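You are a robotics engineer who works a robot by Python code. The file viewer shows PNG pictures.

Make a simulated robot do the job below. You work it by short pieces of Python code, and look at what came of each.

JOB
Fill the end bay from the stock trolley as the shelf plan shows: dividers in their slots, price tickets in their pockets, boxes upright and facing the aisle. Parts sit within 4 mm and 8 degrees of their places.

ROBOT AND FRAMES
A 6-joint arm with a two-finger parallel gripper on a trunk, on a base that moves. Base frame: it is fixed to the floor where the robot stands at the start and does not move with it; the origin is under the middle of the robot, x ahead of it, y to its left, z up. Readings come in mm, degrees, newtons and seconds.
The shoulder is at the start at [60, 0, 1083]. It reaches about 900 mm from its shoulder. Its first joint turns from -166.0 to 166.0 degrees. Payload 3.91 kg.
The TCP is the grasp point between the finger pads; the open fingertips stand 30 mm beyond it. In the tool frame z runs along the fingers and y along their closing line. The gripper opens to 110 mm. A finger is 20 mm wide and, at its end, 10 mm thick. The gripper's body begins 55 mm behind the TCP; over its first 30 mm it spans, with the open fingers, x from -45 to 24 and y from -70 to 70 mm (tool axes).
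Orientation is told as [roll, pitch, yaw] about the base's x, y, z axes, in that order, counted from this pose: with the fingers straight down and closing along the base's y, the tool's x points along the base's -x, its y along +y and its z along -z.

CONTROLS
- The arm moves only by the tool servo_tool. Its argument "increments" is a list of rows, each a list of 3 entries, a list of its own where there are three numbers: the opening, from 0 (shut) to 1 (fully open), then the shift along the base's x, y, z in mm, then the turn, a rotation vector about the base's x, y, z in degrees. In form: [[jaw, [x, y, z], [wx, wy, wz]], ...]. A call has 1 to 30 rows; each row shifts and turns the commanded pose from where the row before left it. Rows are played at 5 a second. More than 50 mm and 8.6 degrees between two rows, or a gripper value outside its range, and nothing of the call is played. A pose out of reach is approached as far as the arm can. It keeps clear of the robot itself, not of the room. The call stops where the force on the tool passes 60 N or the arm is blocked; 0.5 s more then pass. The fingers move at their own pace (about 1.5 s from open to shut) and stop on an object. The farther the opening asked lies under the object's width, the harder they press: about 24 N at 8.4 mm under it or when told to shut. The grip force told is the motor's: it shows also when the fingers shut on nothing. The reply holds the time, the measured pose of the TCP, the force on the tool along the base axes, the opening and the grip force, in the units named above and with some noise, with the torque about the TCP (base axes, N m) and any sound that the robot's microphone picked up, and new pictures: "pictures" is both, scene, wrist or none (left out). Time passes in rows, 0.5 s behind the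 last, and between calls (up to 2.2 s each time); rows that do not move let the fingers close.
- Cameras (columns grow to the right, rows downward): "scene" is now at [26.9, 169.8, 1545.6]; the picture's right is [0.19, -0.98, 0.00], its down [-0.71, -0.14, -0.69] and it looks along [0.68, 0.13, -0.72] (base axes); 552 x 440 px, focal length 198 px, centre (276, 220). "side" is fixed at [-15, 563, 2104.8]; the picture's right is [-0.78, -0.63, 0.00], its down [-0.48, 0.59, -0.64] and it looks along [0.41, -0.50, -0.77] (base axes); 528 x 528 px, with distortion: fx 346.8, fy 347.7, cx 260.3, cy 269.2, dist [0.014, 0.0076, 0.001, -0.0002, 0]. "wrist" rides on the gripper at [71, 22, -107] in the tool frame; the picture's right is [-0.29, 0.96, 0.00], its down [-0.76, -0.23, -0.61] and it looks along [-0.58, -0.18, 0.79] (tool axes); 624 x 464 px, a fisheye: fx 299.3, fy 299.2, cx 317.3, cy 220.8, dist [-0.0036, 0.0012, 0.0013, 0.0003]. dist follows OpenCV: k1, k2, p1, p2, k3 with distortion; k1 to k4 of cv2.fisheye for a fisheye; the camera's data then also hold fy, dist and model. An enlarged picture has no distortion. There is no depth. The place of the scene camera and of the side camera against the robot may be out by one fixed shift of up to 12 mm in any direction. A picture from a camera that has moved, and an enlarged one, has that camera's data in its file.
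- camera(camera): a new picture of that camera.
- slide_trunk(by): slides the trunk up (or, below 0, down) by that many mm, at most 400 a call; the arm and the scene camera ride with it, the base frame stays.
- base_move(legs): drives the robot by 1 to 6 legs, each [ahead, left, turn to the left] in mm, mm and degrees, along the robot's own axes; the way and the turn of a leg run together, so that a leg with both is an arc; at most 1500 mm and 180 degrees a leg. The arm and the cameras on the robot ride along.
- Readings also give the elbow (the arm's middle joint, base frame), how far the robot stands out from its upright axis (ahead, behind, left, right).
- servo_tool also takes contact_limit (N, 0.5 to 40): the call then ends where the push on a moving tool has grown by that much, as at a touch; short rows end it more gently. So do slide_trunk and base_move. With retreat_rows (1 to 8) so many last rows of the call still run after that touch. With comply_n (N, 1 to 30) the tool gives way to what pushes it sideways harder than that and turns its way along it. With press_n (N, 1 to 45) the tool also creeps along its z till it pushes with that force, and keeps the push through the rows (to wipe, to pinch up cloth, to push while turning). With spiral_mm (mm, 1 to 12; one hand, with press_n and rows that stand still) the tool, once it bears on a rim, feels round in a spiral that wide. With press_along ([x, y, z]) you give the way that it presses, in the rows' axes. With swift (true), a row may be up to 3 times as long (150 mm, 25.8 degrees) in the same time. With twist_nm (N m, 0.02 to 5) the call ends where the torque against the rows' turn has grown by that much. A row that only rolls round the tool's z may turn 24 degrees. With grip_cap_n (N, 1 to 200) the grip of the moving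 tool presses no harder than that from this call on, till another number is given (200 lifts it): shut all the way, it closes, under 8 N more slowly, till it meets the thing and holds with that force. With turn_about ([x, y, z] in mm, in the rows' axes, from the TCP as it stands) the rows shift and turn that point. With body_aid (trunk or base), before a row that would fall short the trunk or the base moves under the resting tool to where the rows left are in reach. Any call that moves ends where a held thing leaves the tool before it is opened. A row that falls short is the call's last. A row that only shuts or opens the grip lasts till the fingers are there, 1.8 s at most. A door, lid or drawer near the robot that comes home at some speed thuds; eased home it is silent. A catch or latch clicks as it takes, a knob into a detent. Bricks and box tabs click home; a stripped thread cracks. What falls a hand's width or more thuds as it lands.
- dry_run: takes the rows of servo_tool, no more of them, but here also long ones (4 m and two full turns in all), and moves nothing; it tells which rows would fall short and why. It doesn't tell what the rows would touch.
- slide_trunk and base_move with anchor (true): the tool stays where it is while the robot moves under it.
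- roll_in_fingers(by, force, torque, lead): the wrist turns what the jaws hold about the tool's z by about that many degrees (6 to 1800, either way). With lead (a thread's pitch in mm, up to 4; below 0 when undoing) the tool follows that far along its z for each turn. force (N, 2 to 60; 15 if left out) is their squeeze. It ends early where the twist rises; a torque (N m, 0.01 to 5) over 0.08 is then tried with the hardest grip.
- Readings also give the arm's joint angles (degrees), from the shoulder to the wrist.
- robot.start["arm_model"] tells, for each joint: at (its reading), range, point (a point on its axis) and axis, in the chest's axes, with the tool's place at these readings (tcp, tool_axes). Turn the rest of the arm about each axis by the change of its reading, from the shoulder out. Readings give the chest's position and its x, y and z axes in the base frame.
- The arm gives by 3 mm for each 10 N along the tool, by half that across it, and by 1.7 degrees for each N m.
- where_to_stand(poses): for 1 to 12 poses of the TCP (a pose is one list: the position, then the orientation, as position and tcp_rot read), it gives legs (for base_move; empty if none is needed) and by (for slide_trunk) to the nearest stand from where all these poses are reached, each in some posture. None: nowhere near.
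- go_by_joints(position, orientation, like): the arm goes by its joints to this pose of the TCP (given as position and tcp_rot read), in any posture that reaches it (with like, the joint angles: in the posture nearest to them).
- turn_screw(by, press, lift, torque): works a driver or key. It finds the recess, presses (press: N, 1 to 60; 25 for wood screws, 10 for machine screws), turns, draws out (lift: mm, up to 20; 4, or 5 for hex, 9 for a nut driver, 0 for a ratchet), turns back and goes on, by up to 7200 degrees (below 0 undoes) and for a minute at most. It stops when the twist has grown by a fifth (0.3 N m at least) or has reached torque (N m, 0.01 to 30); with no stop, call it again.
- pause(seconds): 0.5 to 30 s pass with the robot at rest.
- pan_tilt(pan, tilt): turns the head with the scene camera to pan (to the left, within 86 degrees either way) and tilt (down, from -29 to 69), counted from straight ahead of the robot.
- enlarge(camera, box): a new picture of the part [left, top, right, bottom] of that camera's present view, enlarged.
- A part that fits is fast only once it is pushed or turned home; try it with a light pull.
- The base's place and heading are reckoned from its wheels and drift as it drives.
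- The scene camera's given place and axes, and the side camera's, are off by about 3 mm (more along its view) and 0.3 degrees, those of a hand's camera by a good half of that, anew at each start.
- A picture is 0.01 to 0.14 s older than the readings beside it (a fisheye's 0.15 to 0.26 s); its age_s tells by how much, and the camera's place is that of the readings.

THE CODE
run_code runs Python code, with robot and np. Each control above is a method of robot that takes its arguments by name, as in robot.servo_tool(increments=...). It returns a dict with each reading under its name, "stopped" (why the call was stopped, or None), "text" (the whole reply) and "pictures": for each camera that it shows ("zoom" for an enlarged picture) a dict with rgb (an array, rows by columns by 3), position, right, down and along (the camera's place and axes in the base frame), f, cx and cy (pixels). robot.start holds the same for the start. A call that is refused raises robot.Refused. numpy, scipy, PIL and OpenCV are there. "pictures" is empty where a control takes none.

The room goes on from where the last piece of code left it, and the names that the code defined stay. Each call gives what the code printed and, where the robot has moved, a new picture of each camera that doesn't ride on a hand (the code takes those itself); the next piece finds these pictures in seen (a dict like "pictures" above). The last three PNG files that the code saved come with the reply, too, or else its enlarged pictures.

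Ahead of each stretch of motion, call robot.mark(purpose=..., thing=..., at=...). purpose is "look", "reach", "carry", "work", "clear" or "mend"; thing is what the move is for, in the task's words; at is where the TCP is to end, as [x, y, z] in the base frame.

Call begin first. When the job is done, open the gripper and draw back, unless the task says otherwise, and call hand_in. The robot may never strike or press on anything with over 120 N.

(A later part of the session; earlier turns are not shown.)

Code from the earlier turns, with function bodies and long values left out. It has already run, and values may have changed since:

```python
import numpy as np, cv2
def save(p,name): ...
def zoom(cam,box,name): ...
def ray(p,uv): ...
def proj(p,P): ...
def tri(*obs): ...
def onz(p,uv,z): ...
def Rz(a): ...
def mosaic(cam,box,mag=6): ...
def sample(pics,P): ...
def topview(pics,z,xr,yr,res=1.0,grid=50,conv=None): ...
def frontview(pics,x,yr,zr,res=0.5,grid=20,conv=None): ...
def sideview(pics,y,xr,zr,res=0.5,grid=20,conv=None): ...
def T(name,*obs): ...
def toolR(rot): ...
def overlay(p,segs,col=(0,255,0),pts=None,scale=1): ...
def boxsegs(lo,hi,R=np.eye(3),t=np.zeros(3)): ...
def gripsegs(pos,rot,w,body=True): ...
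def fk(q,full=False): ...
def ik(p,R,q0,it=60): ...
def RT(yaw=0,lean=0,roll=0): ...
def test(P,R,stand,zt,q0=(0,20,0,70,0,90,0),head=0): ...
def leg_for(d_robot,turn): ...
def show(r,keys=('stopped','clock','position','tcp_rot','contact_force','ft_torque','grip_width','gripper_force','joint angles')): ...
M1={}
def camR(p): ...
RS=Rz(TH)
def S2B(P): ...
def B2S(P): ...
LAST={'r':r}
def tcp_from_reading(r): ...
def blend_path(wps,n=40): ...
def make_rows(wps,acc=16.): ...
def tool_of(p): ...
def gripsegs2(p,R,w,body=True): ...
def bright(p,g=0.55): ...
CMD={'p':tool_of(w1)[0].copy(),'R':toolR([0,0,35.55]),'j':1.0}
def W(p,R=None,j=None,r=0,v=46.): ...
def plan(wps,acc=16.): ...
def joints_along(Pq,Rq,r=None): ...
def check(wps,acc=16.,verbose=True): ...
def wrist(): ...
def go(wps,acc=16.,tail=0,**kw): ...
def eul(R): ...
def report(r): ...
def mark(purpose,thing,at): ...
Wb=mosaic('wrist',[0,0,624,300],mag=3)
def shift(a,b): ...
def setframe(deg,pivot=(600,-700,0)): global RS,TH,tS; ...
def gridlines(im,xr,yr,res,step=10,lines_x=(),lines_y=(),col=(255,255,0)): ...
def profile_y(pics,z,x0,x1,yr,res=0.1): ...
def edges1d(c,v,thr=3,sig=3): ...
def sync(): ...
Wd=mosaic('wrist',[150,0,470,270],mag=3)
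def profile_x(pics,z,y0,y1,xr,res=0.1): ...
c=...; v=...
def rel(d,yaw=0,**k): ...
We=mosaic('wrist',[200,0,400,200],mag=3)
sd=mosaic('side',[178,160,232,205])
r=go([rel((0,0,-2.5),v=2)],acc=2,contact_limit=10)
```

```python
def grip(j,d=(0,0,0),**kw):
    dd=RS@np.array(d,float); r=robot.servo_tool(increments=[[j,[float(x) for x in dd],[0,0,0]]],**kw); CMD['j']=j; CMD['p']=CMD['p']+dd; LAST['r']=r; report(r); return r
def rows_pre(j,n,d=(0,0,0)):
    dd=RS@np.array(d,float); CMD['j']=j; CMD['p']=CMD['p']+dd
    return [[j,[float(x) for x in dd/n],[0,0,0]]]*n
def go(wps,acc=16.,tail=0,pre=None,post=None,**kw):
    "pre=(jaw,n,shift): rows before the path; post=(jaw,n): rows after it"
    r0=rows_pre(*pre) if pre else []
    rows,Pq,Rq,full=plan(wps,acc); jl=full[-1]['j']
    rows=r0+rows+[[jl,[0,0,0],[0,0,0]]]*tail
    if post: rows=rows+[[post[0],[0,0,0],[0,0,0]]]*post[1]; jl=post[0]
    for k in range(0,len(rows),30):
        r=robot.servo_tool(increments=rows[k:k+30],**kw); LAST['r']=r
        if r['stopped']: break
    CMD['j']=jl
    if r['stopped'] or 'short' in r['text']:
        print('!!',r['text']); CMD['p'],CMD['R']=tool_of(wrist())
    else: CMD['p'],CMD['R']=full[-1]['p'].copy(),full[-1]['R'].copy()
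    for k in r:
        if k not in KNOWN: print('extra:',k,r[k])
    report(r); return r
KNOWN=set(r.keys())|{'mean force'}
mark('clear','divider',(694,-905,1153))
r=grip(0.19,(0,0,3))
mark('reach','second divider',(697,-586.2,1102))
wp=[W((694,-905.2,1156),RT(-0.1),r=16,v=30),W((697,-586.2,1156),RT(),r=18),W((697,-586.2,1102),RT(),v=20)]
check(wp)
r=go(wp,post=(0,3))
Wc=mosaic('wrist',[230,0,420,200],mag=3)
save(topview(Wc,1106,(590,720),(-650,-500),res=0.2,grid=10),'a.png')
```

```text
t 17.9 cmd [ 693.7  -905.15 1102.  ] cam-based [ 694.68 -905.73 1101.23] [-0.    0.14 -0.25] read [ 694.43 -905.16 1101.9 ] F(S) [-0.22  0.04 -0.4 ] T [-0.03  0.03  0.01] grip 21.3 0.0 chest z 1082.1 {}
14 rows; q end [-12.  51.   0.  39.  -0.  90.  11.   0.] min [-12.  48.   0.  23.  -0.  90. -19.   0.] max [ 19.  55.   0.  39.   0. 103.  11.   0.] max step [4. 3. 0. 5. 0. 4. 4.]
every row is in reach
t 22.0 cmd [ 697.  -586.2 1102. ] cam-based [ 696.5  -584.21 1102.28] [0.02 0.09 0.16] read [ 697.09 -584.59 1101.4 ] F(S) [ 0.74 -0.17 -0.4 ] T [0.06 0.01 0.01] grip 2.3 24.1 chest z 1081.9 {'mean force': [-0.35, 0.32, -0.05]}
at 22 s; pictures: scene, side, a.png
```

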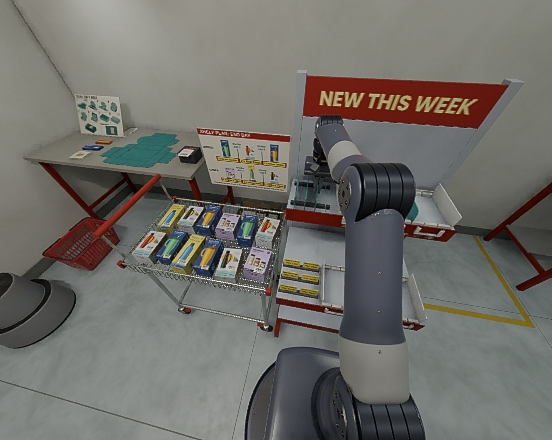

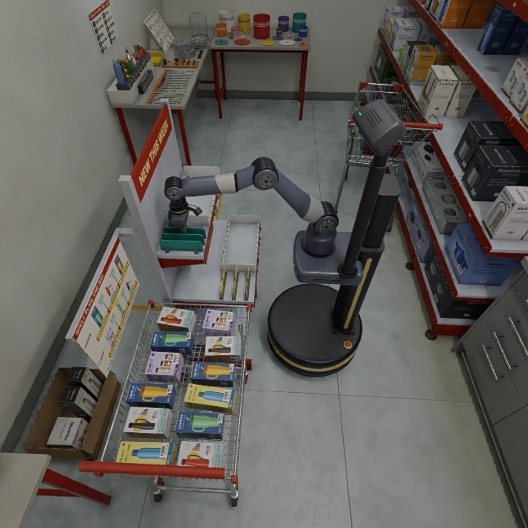

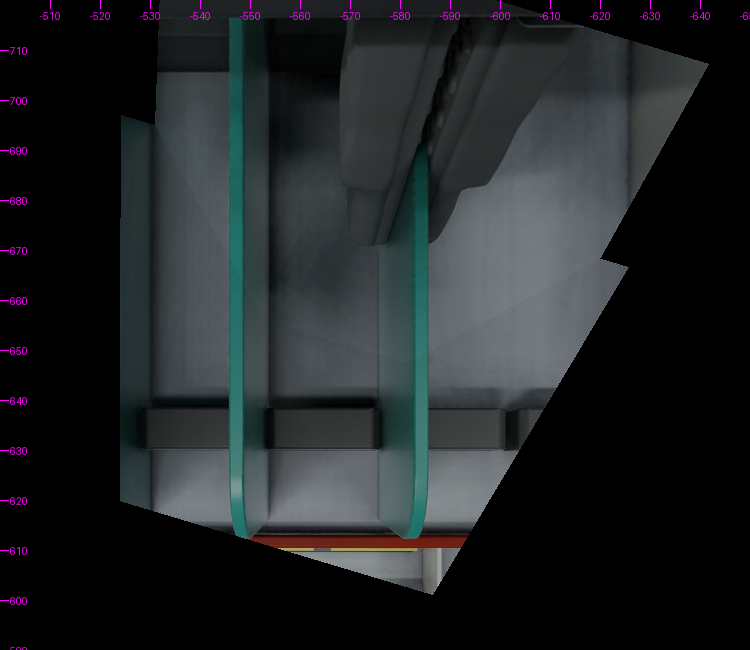

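```python
def meas_div(slotY,zc,dz,xf,name='a.png'):
    "zc: comb top, dz: TCP above divider bottom, xf: comb front edge"
    Wd=mosaic('wrist',[150,0,470,270],mag=3); p=B2S(tool_of(Wd[0])[0]); zb=p[2]-dz
    print('tcp',p,'bottom z',zb)
    for x in (xf+5,xf+172):
        c,v=profile_y(Wd,zc,x-2,x+2,(slotY-95,slotY+95)); print(x,[(round(a-slotY,2),b) for a,b in edges1d(c,v.mean(1),thr=9)])
    c,v=profile_x(Wd,zc,slotY+13,slotY+31,(xf-15,xf+182)); print('X',edges1d(c,v.mean(1),thr=15))
    for x in (xf+16,xf+40,xf+80):
        c,v=profile_y(Wd,zb,x-3,x+3,(slotY-20,slotY+12)); print('bottom',x,[(round(a-slotY,2),b) for a,b in edges1d(c,v[:,1]-v[:,0],thr=8)])
    a=np.hstack([topview(Wd,zc,(xf-15,xf+25),(slotY-20,slotY+20),res=0.07,grid=5),topview(Wd,zb,(xf-15,xf+25),(slotY-20,slotY+20),res=0.07,grid=5)])
    save(a,name); save(topview(Wd,zc,(xf-25,xf+190),(slotY-100,slotY+100),res=0.3,grid=20),'b.png'); return Wd
wp=[W((697,-586.2,1177),RT(),r=18,v=30),W((694.5,-785.4,1177),RT(),r=45),W((694.5,-785.4,1128),RT(-0.1),v=25)]
check(wp)
mark('carry','divider to upper slot 3',(696,-785.5,1102))
r=go(wp,tail=2)
Wd3=meas_div(-785.5,1059.5,54.3,609.4)
```

```text
11 rows; q end [ 8. 48.  0. 39.  0. 93. -8.  0.] min [-12.  48.   0.  27.   0.  90.  -8.   0.] max [  8.  51.   0.  39.   0. 103.  11.   0.] max step [4. 2. 0. 5. 0. 5. 4.]
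every row is in reach
t 24.7 cmd [ 694.5 -785.4 1128. ] cam-based [ 695.76 -785.41 1127.91] [-0.13  0.2   0.34] read [ 696.32 -786.61 1128.6 ] F(S) [ 0.3  -0.09 -0.5 ] T [0.04 0.01 0.02] grip 2.3 24.0 chest z 1081.9 {'mean force': [0.54, 0.36, -0.62]}
tcp [ 695.76 -785.41 1127.91] bottom z 1073.6060600586316
614.4 [(83.01, -18), (80.96, -63), (77.2, 133), (43.53, -24), (41.68, -57), (40.31, -59), (37.87, 105), (3.74, -21), (2.21, -112), (-0.13, 52), (-12.83, -22), (-13.59, 12), (-17.83, 83), (-37.21, -108), (-38.94, 20), (-40.9, 70), (-43.43, 15), (-76.69, -94), (-77.8, 15), (-80.4, 61), (-82.95, 12)]
781.4 []
X [(779.1, 83), (774.84, -22), (765.09, -24), (764.26, 30), (626.01, -35), (623.59, -21), (621.25, -16), (619.73, -20), (618.64, 105), (608.3, -167), (607.07, -44), (606.26, 31), (603.39, 76), (600.96, 24), (599.6, 29)]
bottom 625.4 [(0.94, 23), (-10.46, 24), (-14.96, -42)]
bottom 649.4 [(1.08, 18), (-10.32, 27), (-14.79, -41)]
bottom 689.4 [(1.39, 15), (-10.1, 28), (-14.42, -49)]
at 25 s; pictures: scene, side, a.png, b.png
```

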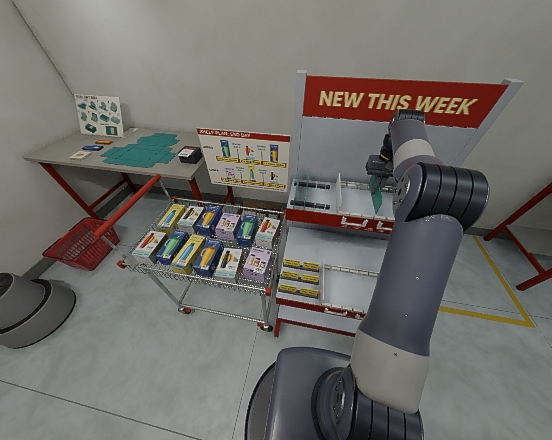

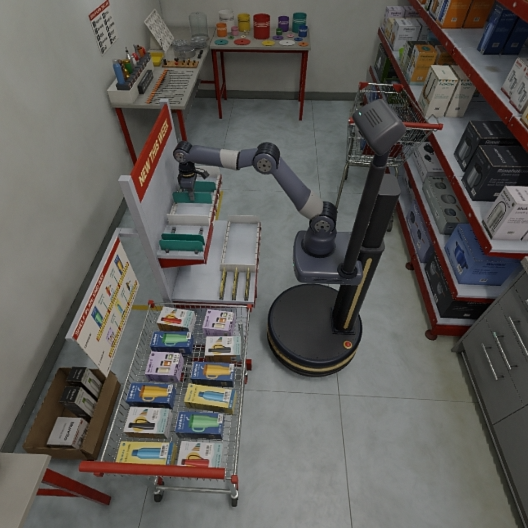

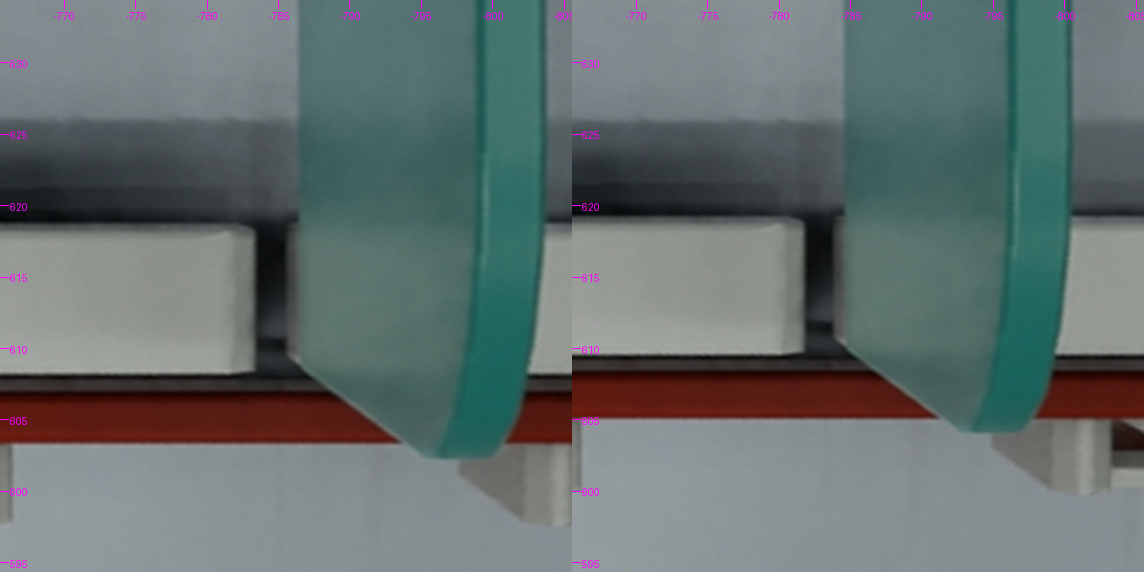

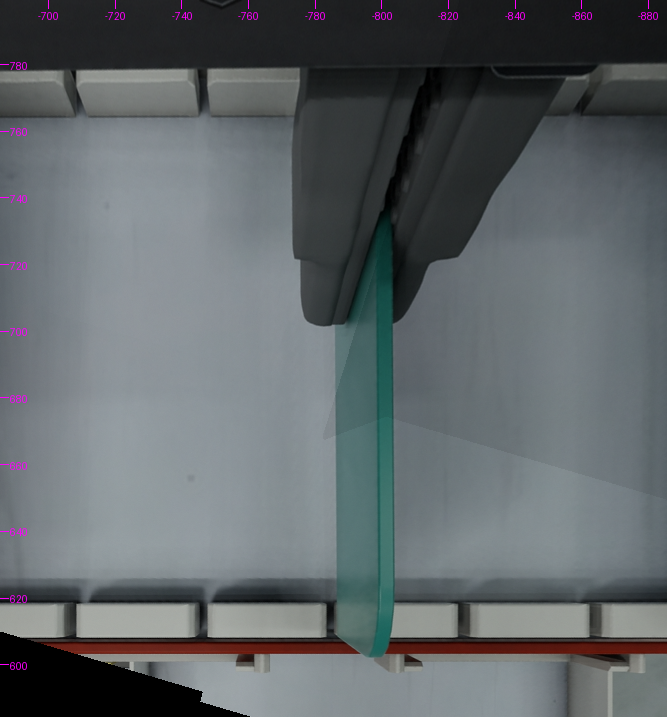

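```python
r=go([rel((0,0.1,-8),-0.2,r=4,v=6),rel((0,0.1,-29.3),-0.2,v=5)],acc=5,contact_limit=10)
We=mosaic('wrist',[200,0,400,200],mag=3)
save(topview(We,1060,(590,700),(-840,-730),res=0.2,grid=10),'a.png')
sd=mosaic('side',[172,175,226,220]); save(sd[0],'b.png')
```

```text
t 26.3 cmd [ 694.5 -785.3 1098.7] cam-based [ 694.97 -786.74 1102.07] [-0.06  0.28 -0.27] read [ 693.71 -785.1  1102.1 ] F(S) [ 1.3  -0.08  5.8 ] T [-0.01  0.07  0.02] grip 2.3 24.1 chest z 1083.4 {}
at 26 s; pictures: scene, side, a.png, b.png
```

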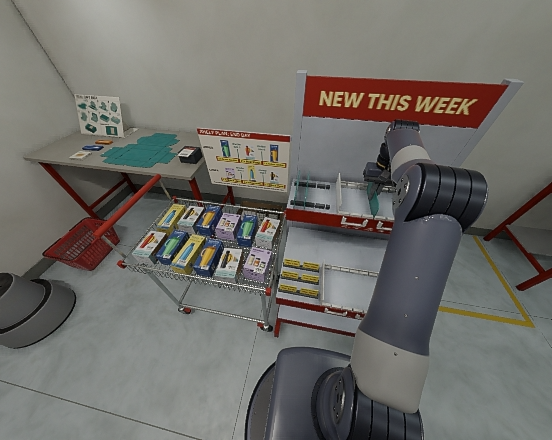

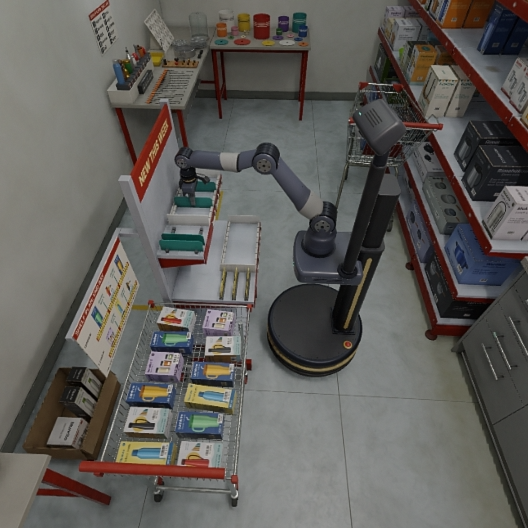

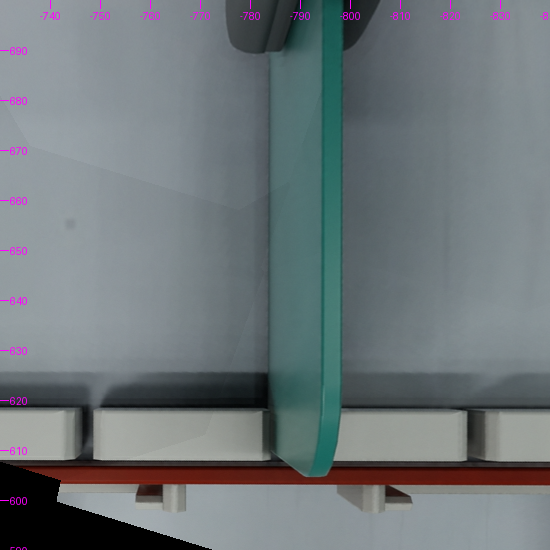

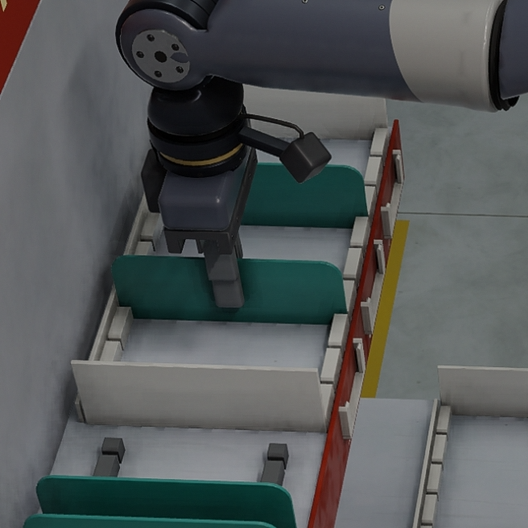

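```python
save(np.vstack([topview(Wb,750,(380,610),(-1050,-460),res=0.5,grid=20),topview(M1['bay'],750,(380,610),(-1050,-460),res=0.5,grid=20)]),'a.png')
c,v=profile_y(M1['bay'],750,404,408,(-1030,-650)); print(edges1d(c,v.mean(1),thr=12,sig=5))
c,v=profile_y(M1['bay'],1060,603,607,(-1030,-650)); print(edges1d(c,v.mean(1),thr=12,sig=5))
c,v=profile_y(Wb,750,414,418,(-1030,-650)); print(edges1d(c,v.mean(1),thr=12,sig=5))
```

```text
[(-658.29, -15), (-659.78, 35), (-693.69, -47), (-697.61, 71), (-699.96, 17), (-733.89, -50), (-737.87, 68), (-774.4, -77), (-778.02, 71), (-780.44, 15), (-814.4, -70), (-818.18, 69), (-820.78, 16), (-854.57, -66), (-858.39, 59), (-861.09, 17), (-894.54, -50), (-898.61, 40), (-901.38, 18), (-934.78, -59), (-938.74, 45), (-941.51, 13), (-974.96, -69), (-978.82, 61), (-981.78, 16), (-1014.29, -42), (-1016.54, 12)]
[(-652.83, -18), (-655.72, 13), (-658.38, -19), (-659.56, 16), (-696.74, -30), (-699.56, 44), (-736.5, -26), (-739.96, 46), (-776.67, -44), (-780.32, 46), (-816.95, -54), (-820.6, 50), (-857.21, -44), (-860.87, 41), (-897.55, -39), (-901.24, 38), (-937.87, -50), (-941.51, 40), (-978.13, -51), (-981.79, 45), (-1018.27, -30), (-1027.19, -80)]
[(-672.29, 19), (-705.1, -33), (-708.94, 37), (-744.74, -32), (-748.81, 32), (-784.92, -34), (-788.58, 31), (-824.68, -40), (-828.42, 33), (-864.71, -43), (-868.24, 34), (-904.78, -37), (-908.26, 28), (-944.63, -38), (-948.17, 27), (-984.69, -43), (-988.0, 30), (-1024.34, -21)]
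at 26 s; pictures: a.png
```

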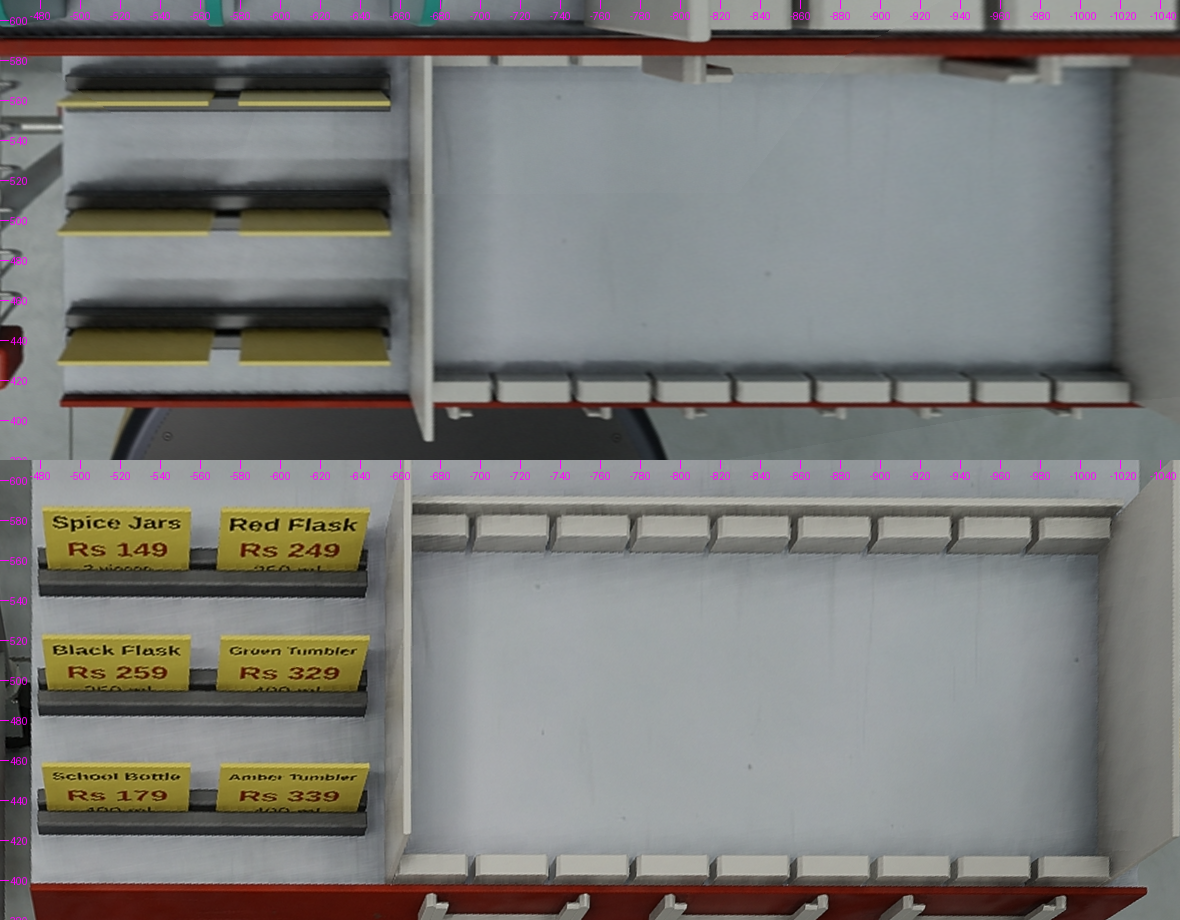

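```python
mark('clear','divider',(694.5,-785,1153))
r=grip(0.19,(0,0,3))
mark('reach','third divider',(697,-549.5,1102))
wp=[W((694.5,-785.3,1156),RT(-0.1),r=16,v=30),W((697,-549.8,1156),RT(),r=18),W((697,-549.8,1102),RT(),v=20)]
check(wp)
r=go(wp,post=(0,3))
Wc=mosaic('wrist',[230,0,420,200],mag=3)
save(topview(Wc,1106,(590,720),(-610,-470),res=0.2,grid=10),'a.png')
```

```text
t 27.1 cmd [ 694.5 -785.3 1101.7] cam-based [ 694.97 -785.46 1101.1 ] [-0.05 -0.23 -0.23] read [ 694.35 -785.07 1102.2 ] F(S) [0.82 0.27 0.  ] T [-0.02  0.   -0.02] grip 21.7 0.2 chest z 1083.2 {}
12 rows; q end [-15.  52.   0.  37.  -0.  91.  15.   0.] min [-15.  47.   0.  29.  -0.  88.  -8.   0.] max [ 8. 52.  0. 43.  0. 99. 15.  0.] max step [4. 2. 0. 4. 0. 4. 4.]
every row is in reach
t 31.2 cmd [ 697.  -549.8 1102. ] cam-based [ 695.83 -548.6  1102.05] [0.45 0.07 0.07] read [ 696.81 -549.11 1102.  ] F(S) [ 0.17  2.96 -0.3 ] T [ 0.08  0.01 -0.07] grip 2.2 23.8 chest z 1083.1 {'mean force': [-1.91, 2.63, 0.31]}
at 31 s; pictures: scene, side, a.png
```

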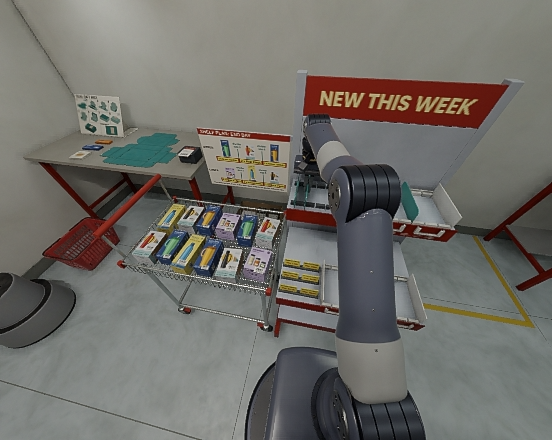

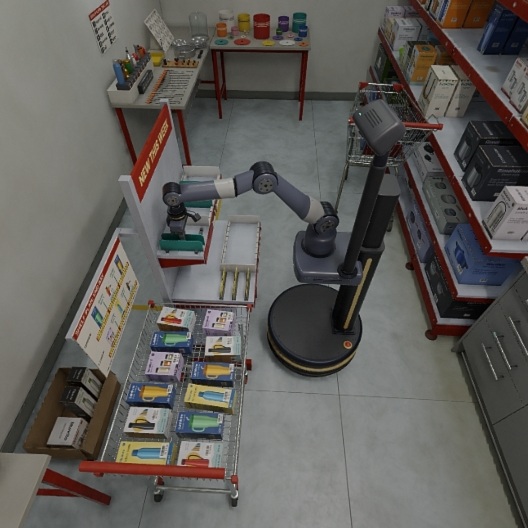

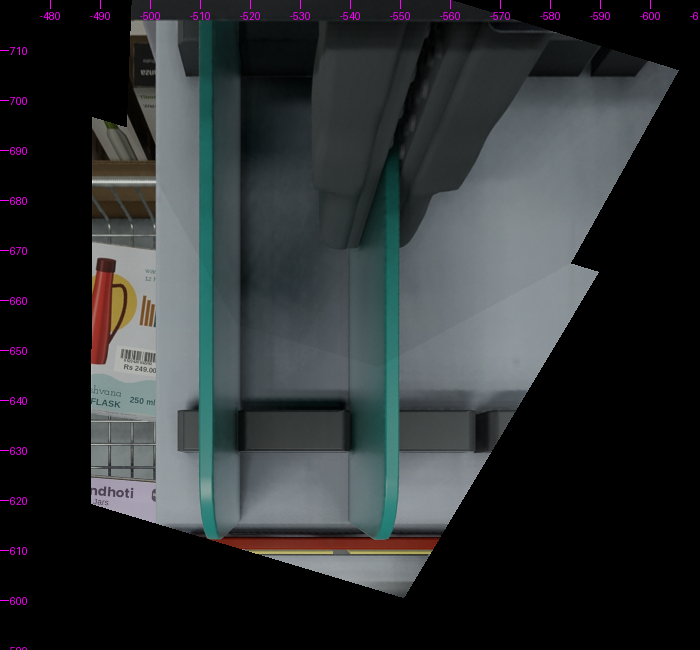

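```python
wp=[W((696.5,-548.6,1146),RT(),r=22,v=25),W((460,-560,1146),RT(),r=60),W((475,-905.8,900),RT(),r=60),W((495,-905.8,850),RT(),r=15,v=35),W((495,-905.8,822),RT(),v=25)]
check(wp)
rows,Pq,Rq,full=plan(wp); print(B2S(Pq).round(0))
mark('carry','divider to lower slot 6',(496,-906,792))
r=go(wp,tail=2)
Wd6=meas_div(-906,749.5,54.1,409.4)
```

```text
20 rows; q end [ 27.  53.   0.  93.   0.  33. -28.   0.] min [-21.  13.   0.  32.   0.  33. -28.   0.] max [ 28.  53.   0. 104.   0.  96.  20.   0.] max step [ 6.  8.  0. 13.  0.  5.  6.]
every row is in reach
[[ 697. -550. 1102.]
 [ 697. -550. 1110.]
 [ 696. -549. 1132.]
 [ 674. -550. 1146.]
 [ 632. -552. 1146.]
 [ 586. -554. 1146.]
 [ 540. -556. 1146.]
 [ 495. -561. 1144.]
 [ 465. -588. 1126.]
 [ 463. -625. 1100.]
 [ 464. -663. 1073.]
 [ 466. -700. 1046.]
 [ 468. -738. 1020.]
 [ 469. -775.  993.]
 [ 471. -812.  966.]
 [ 473. -850.  940.]
 [ 475. -885.  912.]
 [ 482. -905.  883.]
 [ 493. -906.  852.]
 [ 495. -906.  830.]
 [ 495. -906.  822.]]
t 36.3 cmd [ 495.  -905.8  822. ] cam-based [ 496.11 -905.72  823.8 ] [0.08 0.14 0.15] read [ 494.82 -904.3   822.2 ] F(S) [ 0.68 -0.25 -1.1 ] T [-0.02 -0.02 -0.01] grip 2.2 24.2 chest z 1082.5 {'mean force': [-0.07, -0.38, -0.34]}
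tcp [ 496.11 -905.72  823.8 ] bottom z 769.6959760463676
414.4 [(85.03, -20), (83.0, -41), (81.12, -23), (79.05, 107), (45.08, -21), (43.42, -42), (41.87, -46), (39.53, 135), (37.85, 16), (5.15, -20), (3.63, -100), (1.23, 99), (-1.07, -18), (-13.09, -26), (-18.14, 95), (-36.02, -63), (-37.68, 19), (-39.85, 48), (-42.34, 19), (-75.8, -115), (-76.93, 13), (-79.47, 77), (-82.56, 16)]
581.4 [(85.21, -27), (83.02, -43), (80.91, -25), (79.01, 118), (45.2, -31), (42.65, -59), (39.49, 108), (9.97, -94), (7.72, -23), (-28.75, -14), (-72.1, 31), (-75.73, -38), (-79.59, 27), (-82.57, 26)]
X [(584.94, 108), (576.53, -34), (566.92, -20), (566.06, 45), (424.43, -39), (422.0, -21), (419.26, 87), (408.99, -128), (408.32, 38), (407.63, -79), (406.78, 20), (403.96, 79), (400.14, 16), (398.45, -57)]
bottom 425.4 [(1.6, 22), (-9.67, 21), (-14.11, -48)]
bottom 449.4 [(1.67, 18), (-9.61, 24), (-14.04, -39)]
bottom 489.4 [(1.89, 18), (-9.5, 28), (-13.79, -45)]
at 36 s; pictures: scene, side, a.png, b.png
```

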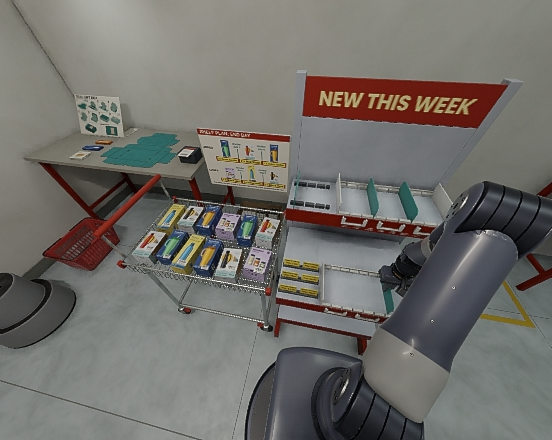

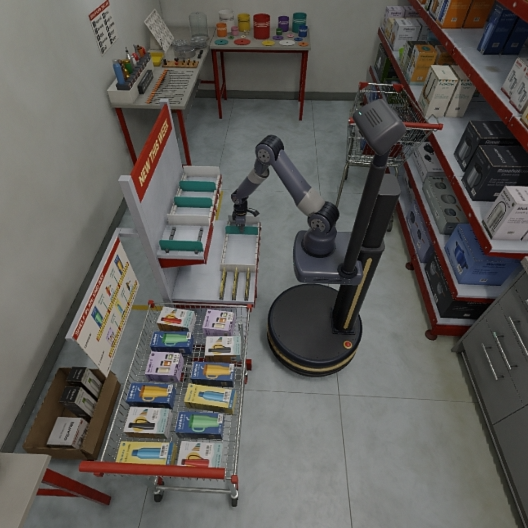

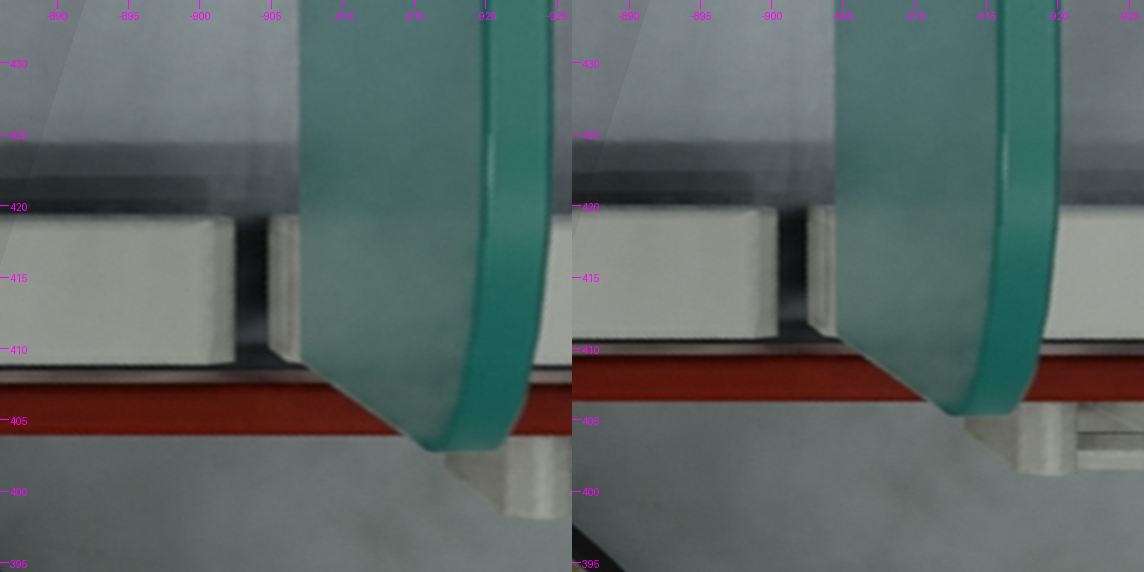

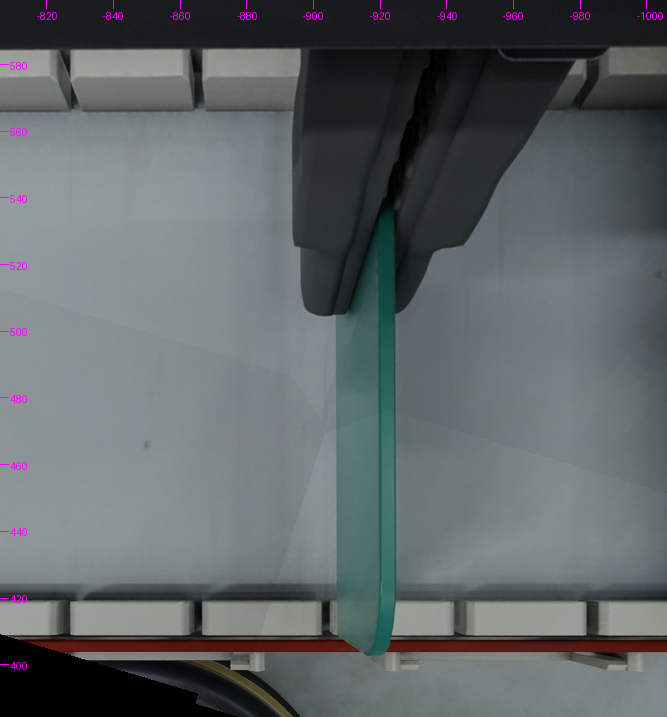

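```python
r=go([rel((0,1.2,-8),-0.1,r=4,v=6),rel((0,1.2,-35),-0.1,v=5)],acc=5,contact_limit=10)
We=mosaic('wrist',[200,0,400,200],mag=3)
save(topview(We,750,(390,500),(-960,-850),res=0.2,grid=10),'a.png')
sd=mosaic('side',[215,205,270,255]); save(sd[0],'b.png')
```

```text
!! clock: 38.6
position: [931.7, -437.2, 794.1]
tcp_rot: [0.0, 0.1, 35.9]
contact_force: [1.4, -1.1, 1.5]
ft_torque: [-0.09, 0.0, -0.1]
grip_width: 2.2
gripper_force: 23.6
joint angles: [26.9, 57.5, 0.0, 92.4, 0.0, 30.2, -27.2]
elbow: [789.4, -456.9, 1302.6]
joints allow a turn about the tool's z of: [200.0, -140.0]
trunk travel left (down, up): [-523.0, 67.0]
robot x, y, heading: [453.2, -538.9, 35.7]
stands out: [506.0, 296.0, 296.0, 296.0]
chest position: [455.4, -537.5, 1082.4]
chest axes: [[0.8134, 0.5817, -0.0008], [-0.5817, 0.8134, 0.0002], [0.0008, 0.0003, 1.0]]
head pan, tilt: [10.9, 46.4]
stopped in row 8: the force on the tool changed by as much as was asked; the commanded pose now lies on the row's line, as far along as the tool got
extra: stopped in row 8 the force on the tool changed by as much as was asked; the commanded pose now lies on the row's line, as far along as the tool got
t 38.6 cmd [ 494.85 -904.8   792.97] cam-based [ 494.85 -904.8   792.97] [-0.    0.11 -0.1 ] read [ 494.87 -903.72  794.1 ] F(S) [ 0.49 -1.71  1.5 ] T [-0.07  0.05 -0.1 ] grip 2.2 23.6 chest z 1082.4 {}
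at 39 s; pictures: scene, side, a.png, b.png
```

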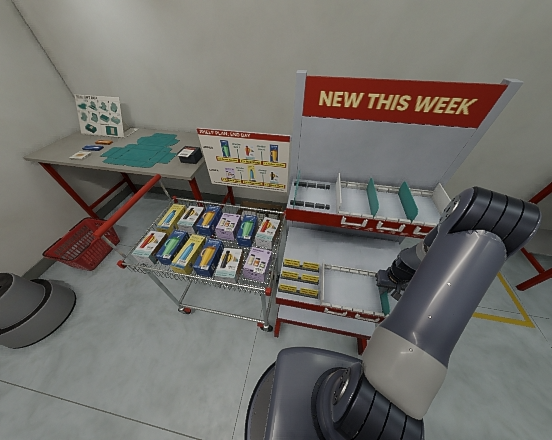

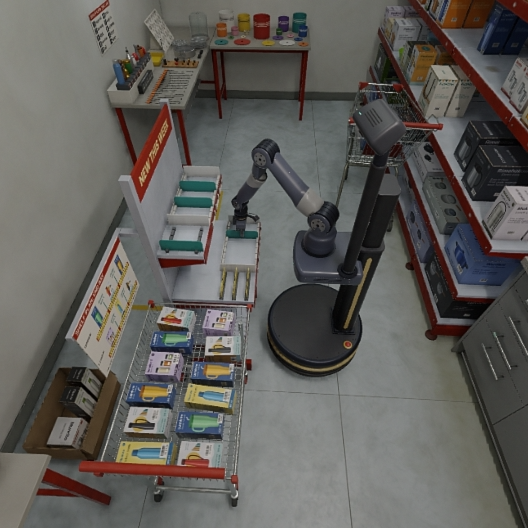

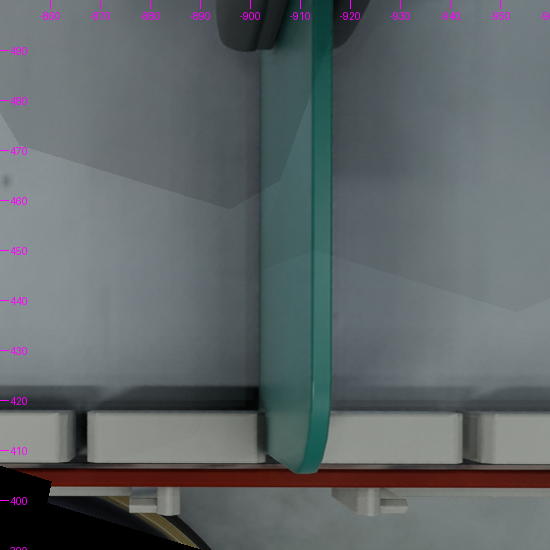

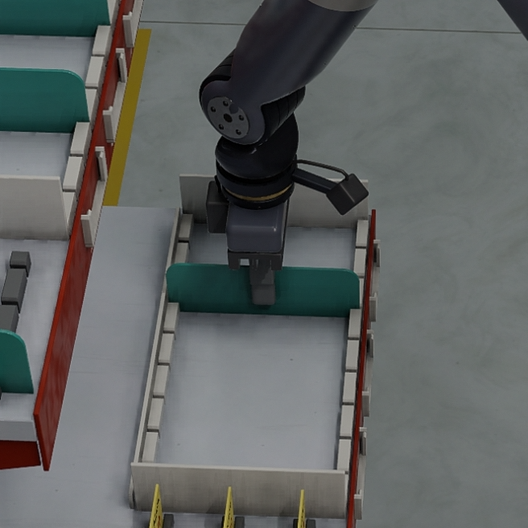

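```python
mark('clear','divider',(495,-905,850))
r=grip(0.19)
mark('reach','last divider',(697,-511.8,1102))
wp=[W((495,-904.8,860),RT(),r=30,v=35),W((500,-620,1160),RT(),r=70),W((697,-512,1160),RT(),r=20),W((697,-512,1102),RT(),v=20)]
check(wp)
rows,Pq,Rq,full=plan(wp); print(B2S(Pq).round(0).tolist())
r=go(wp,post=(0,3))
Wc=mosaic('wrist',[230,0,420,200],mag=3)
save(topview(Wc,1106,(590,720),(-580,-440),res=0.2,grid=10),'a.png')
```

```text
t 39.1 cmd [ 494.85 -904.8   792.97] cam-based [ 494.87 -903.45  792.15] [ 0.06  0.02 -0.01] read [ 494.54 -903.84  792.6 ] F(S) [-0.08  0.92  0.1 ] T [-0.01 -0.01 -0.01] grip 21.3 0.1 chest z 1082.5 {'mean force': [0.32, -0.24, 0.51]}
21 rows; q end [-19.  55.   0.  31.  -0.  94.  18.   0.] min [-19.  17.   0.  23.  -0.  30. -27.   0.] max [ 27.  57.   0.  99.   0. 102.  18.   0.] max step [ 5.  8.  0. 13.  0.  6.  5.]
every row is in reach
[[495.0, -905.0, 793.0], [495.0, -905.0, 800.0], [495.0, -905.0, 823.0], [495.0, -901.0, 855.0], [495.0, -878.0, 888.0], [496.0, -848.0, 920.0], [497.0, -817.0, 952.0], [497.0, -787.0, 984.0], [498.0, -756.0, 1016.0], [498.0, -726.0, 1049.0], [499.0, -695.0, 1081.0], [499.0, -665.0, 1113.0], [509.0, -633.0, 1141.0], [537.0, -602.0, 1157.0], [574.0, -579.0, 1160.0], [613.0, -558.0, 1160.0], [652.0, -537.0, 1160.0], [683.0, -520.0, 1160.0], [696.0, -512.0, 1147.0], [697.0, -512.0, 1128.0], [697.0, -512.0, 1109.0], [697.0, -512.0, 1102.0]]
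t 45.0 cmd [ 697. -512. 1102.] cam-based [ 697.38 -510.52 1100.47] [-0.18 -0.33 -0.1 ] read [ 696.83 -510.5  1101.3 ] F(S) [-0.22 -3.54  0.5 ] T [-0.12  0.02  0.  ] grip 2.4 23.3 chest z 1083.4 {'mean force': [1.89, -2.49, 0.37]}
at 45 s; pictures: scene, side, a.png
```

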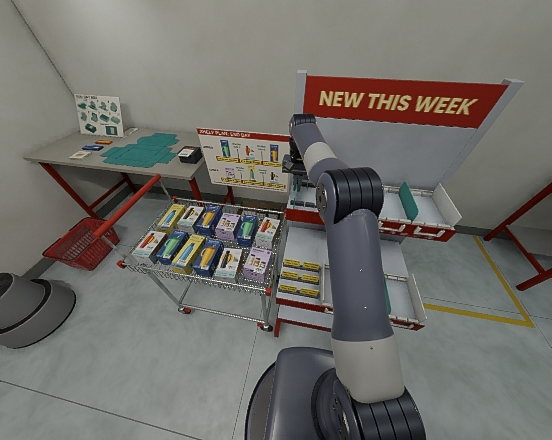

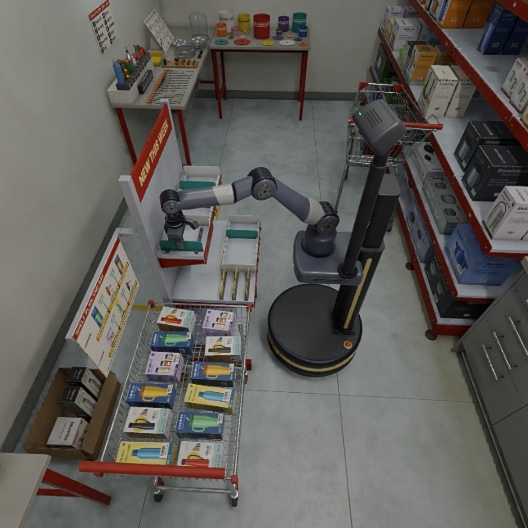

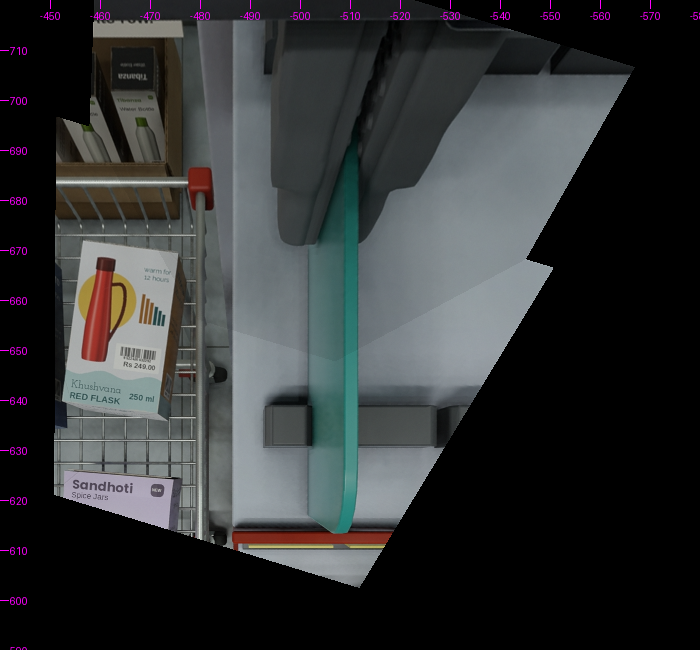

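```python
Wtr1=mosaic('wrist',[330,0,624,230],mag=3)
wp=[W((697,-512.5,1146),RT(),r=22,v=25),W((460,-525,1146),RT(),r=60),W((475,-785.3,900),RT(),r=60),W((495,-785.3,850),RT(),r=15,v=35),W((495,-785.3,821),RT(),v=25)]
check(wp)
mark('carry','divider to lower slot 3',(496,-785,791))
r=go(wp,tail=2)
Wd3l=meas_div(-785,750,52.8,409.4)
```

```text
19 rows; q end [ 12.  51.   0. 102.   0.  28. -12.   0.] min [-25.  15.   0.  27.  -0.  28. -12.   0.] max [ 12.  55.   0. 107.   0.  98.  25.   0.] max step [ 5.  8.  0. 14.  0.  6.  5.]
every row is in reach
t 49.3 cmd [ 495.  -785.3  821. ] cam-based [ 494.68 -783.52  821.59] [ 0.01 -0.07 -0.03] read [ 494.24 -783.71  822.3 ] F(S) [-0.12 -0.16 -0.3 ] T [-0.01  0.01  0.02] grip 2.4 24.3 chest z 1083.4 {'mean force': [0.24, -0.3, -0.45]}
tcp [ 494.68 -783.52  821.59] bottom z 768.7874707008045
414.4 [(84.3, -19), (82.17, -64), (78.39, 124), (44.63, -23), (43.02, -39), (41.48, -73), (38.99, 96), (3.31, -116), (1.01, 69), (-11.93, -19), (-12.74, 13), (-17.13, 88), (-36.12, -93), (-37.74, 20), (-39.85, 67), (-42.11, 15), (-75.63, -102), (-76.74, 16), (-79.31, 63), (-81.78, 12)]
581.4 [(83.98, -12), (82.04, -25), (80.19, -38), (78.15, 72), (44.51, -20), (41.85, -29), (40.49, 10), (38.63, 49), (10.99, -62), (8.5, -16), (-47.57, 16), (-49.18, -10), (-79.92, 21), (-82.8, 20)]
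X [(581.71, 121), (575.7, -36), (565.9, -22), (565.05, 46), (424.07, -39), (421.74, -36), (420.18, -15), (418.98, 113), (408.79, -159), (408.09, 47), (407.43, -69), (406.6, 28), (403.74, 36), (398.24, -71)]
bottom 425.4 [(2.92, 20), (-8.65, 28), (-13.16, -51)]
bottom 449.4 [(2.94, 17), (-8.63, 30), (-13.13, -43)]
bottom 489.4 [(3.04, 16), (-8.64, 28), (-12.96, -46)]
at 49 s; pictures: scene, side, a.png, b.png
```

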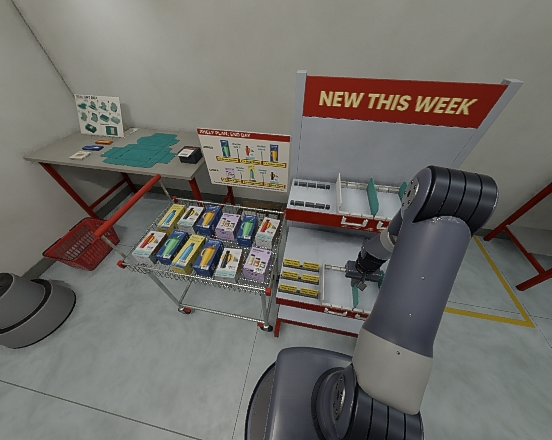

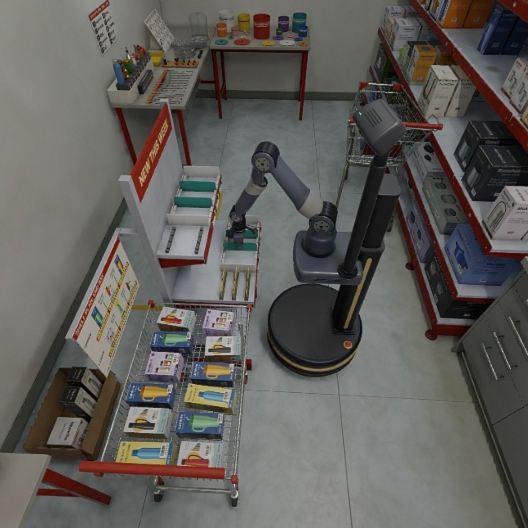

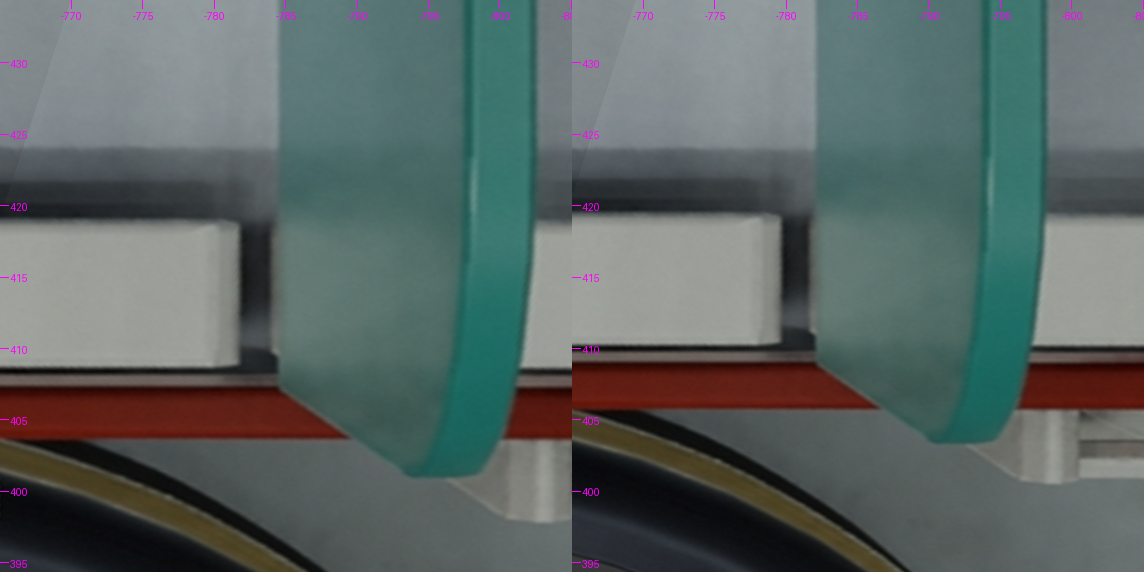

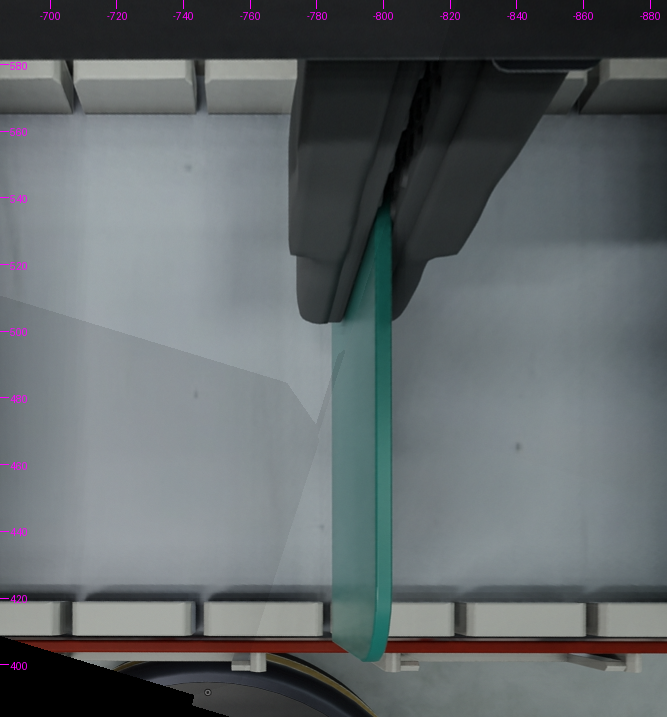

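```python
r=go([rel((1.5,-0.3,-8),0,r=4,v=6),rel((1.5,-0.3,-34),0,v=5)],acc=5,contact_limit=10)
We=mosaic('wrist',[200,0,400,200],mag=3)
save(topview(We,750,(390,500),(-840,-730),res=0.2,grid=10),'a.png')
sd=mosaic('side',[212,215,267,265]); save(sd[0],'b.png')
Wtk=mosaic('wrist',[380,0,624,220],mag=3)
save(topview(Wtk,775,(400,600),(-680,-470),res=0.25,grid=10),'c.png')
```

```text
!! clock: 51.7
position: [864.9, -338.3, 790.9]
tcp_rot: [-0.1, -0.1, 35.8]
contact_force: [1.1, 0.7, 1.8]
ft_torque: [0.04, -0.06, -0.05]
grip_width: 2.4
gripper_force: 23.8
joint angles: [11.2, 55.3, 0.0, 100.1, 0.1, 24.4, -11.6]
elbow: [763.8, -386.9, 1318.2]
joints allow a turn about the tool's z of: [180.0, -160.0]
trunk travel left (down, up): [-523.0, 67.0]
robot x, y, heading: [453.2, -538.9, 35.7]
stands out: [500.0, 296.0, 296.0, 296.0]
chest position: [455.1, -537.0, 1083.2]
chest axes: [[0.8134, 0.5817, -0.0008], [-0.5817, 0.8134, -0.0002], [0.0005, 0.0006, 1.0]]
head pan, tilt: [10.9, 46.4]
stopped in row 8: the force on the tool changed by as much as was asked; the commanded pose now lies on the row's line, as far along as the tool got
extra: stopped in row 8 the force on the tool changed by as much as was asked; the commanded pose now lies on the row's line, as far along as the tool got
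t 51.7 cmd [ 496.84 -784.83  790.51] cam-based [ 496.84 -784.83  790.51] [ 0.01 -0.17  0.05] read [ 498.65 -784.43  790.9 ] F(S) [ 1.3  -0.08  1.8 ] T [-0.   -0.07 -0.05] grip 2.4 23.8 chest z 1083.2 {}
at 52 s; pictures: scene, side, a.png, b.png, c.png
```

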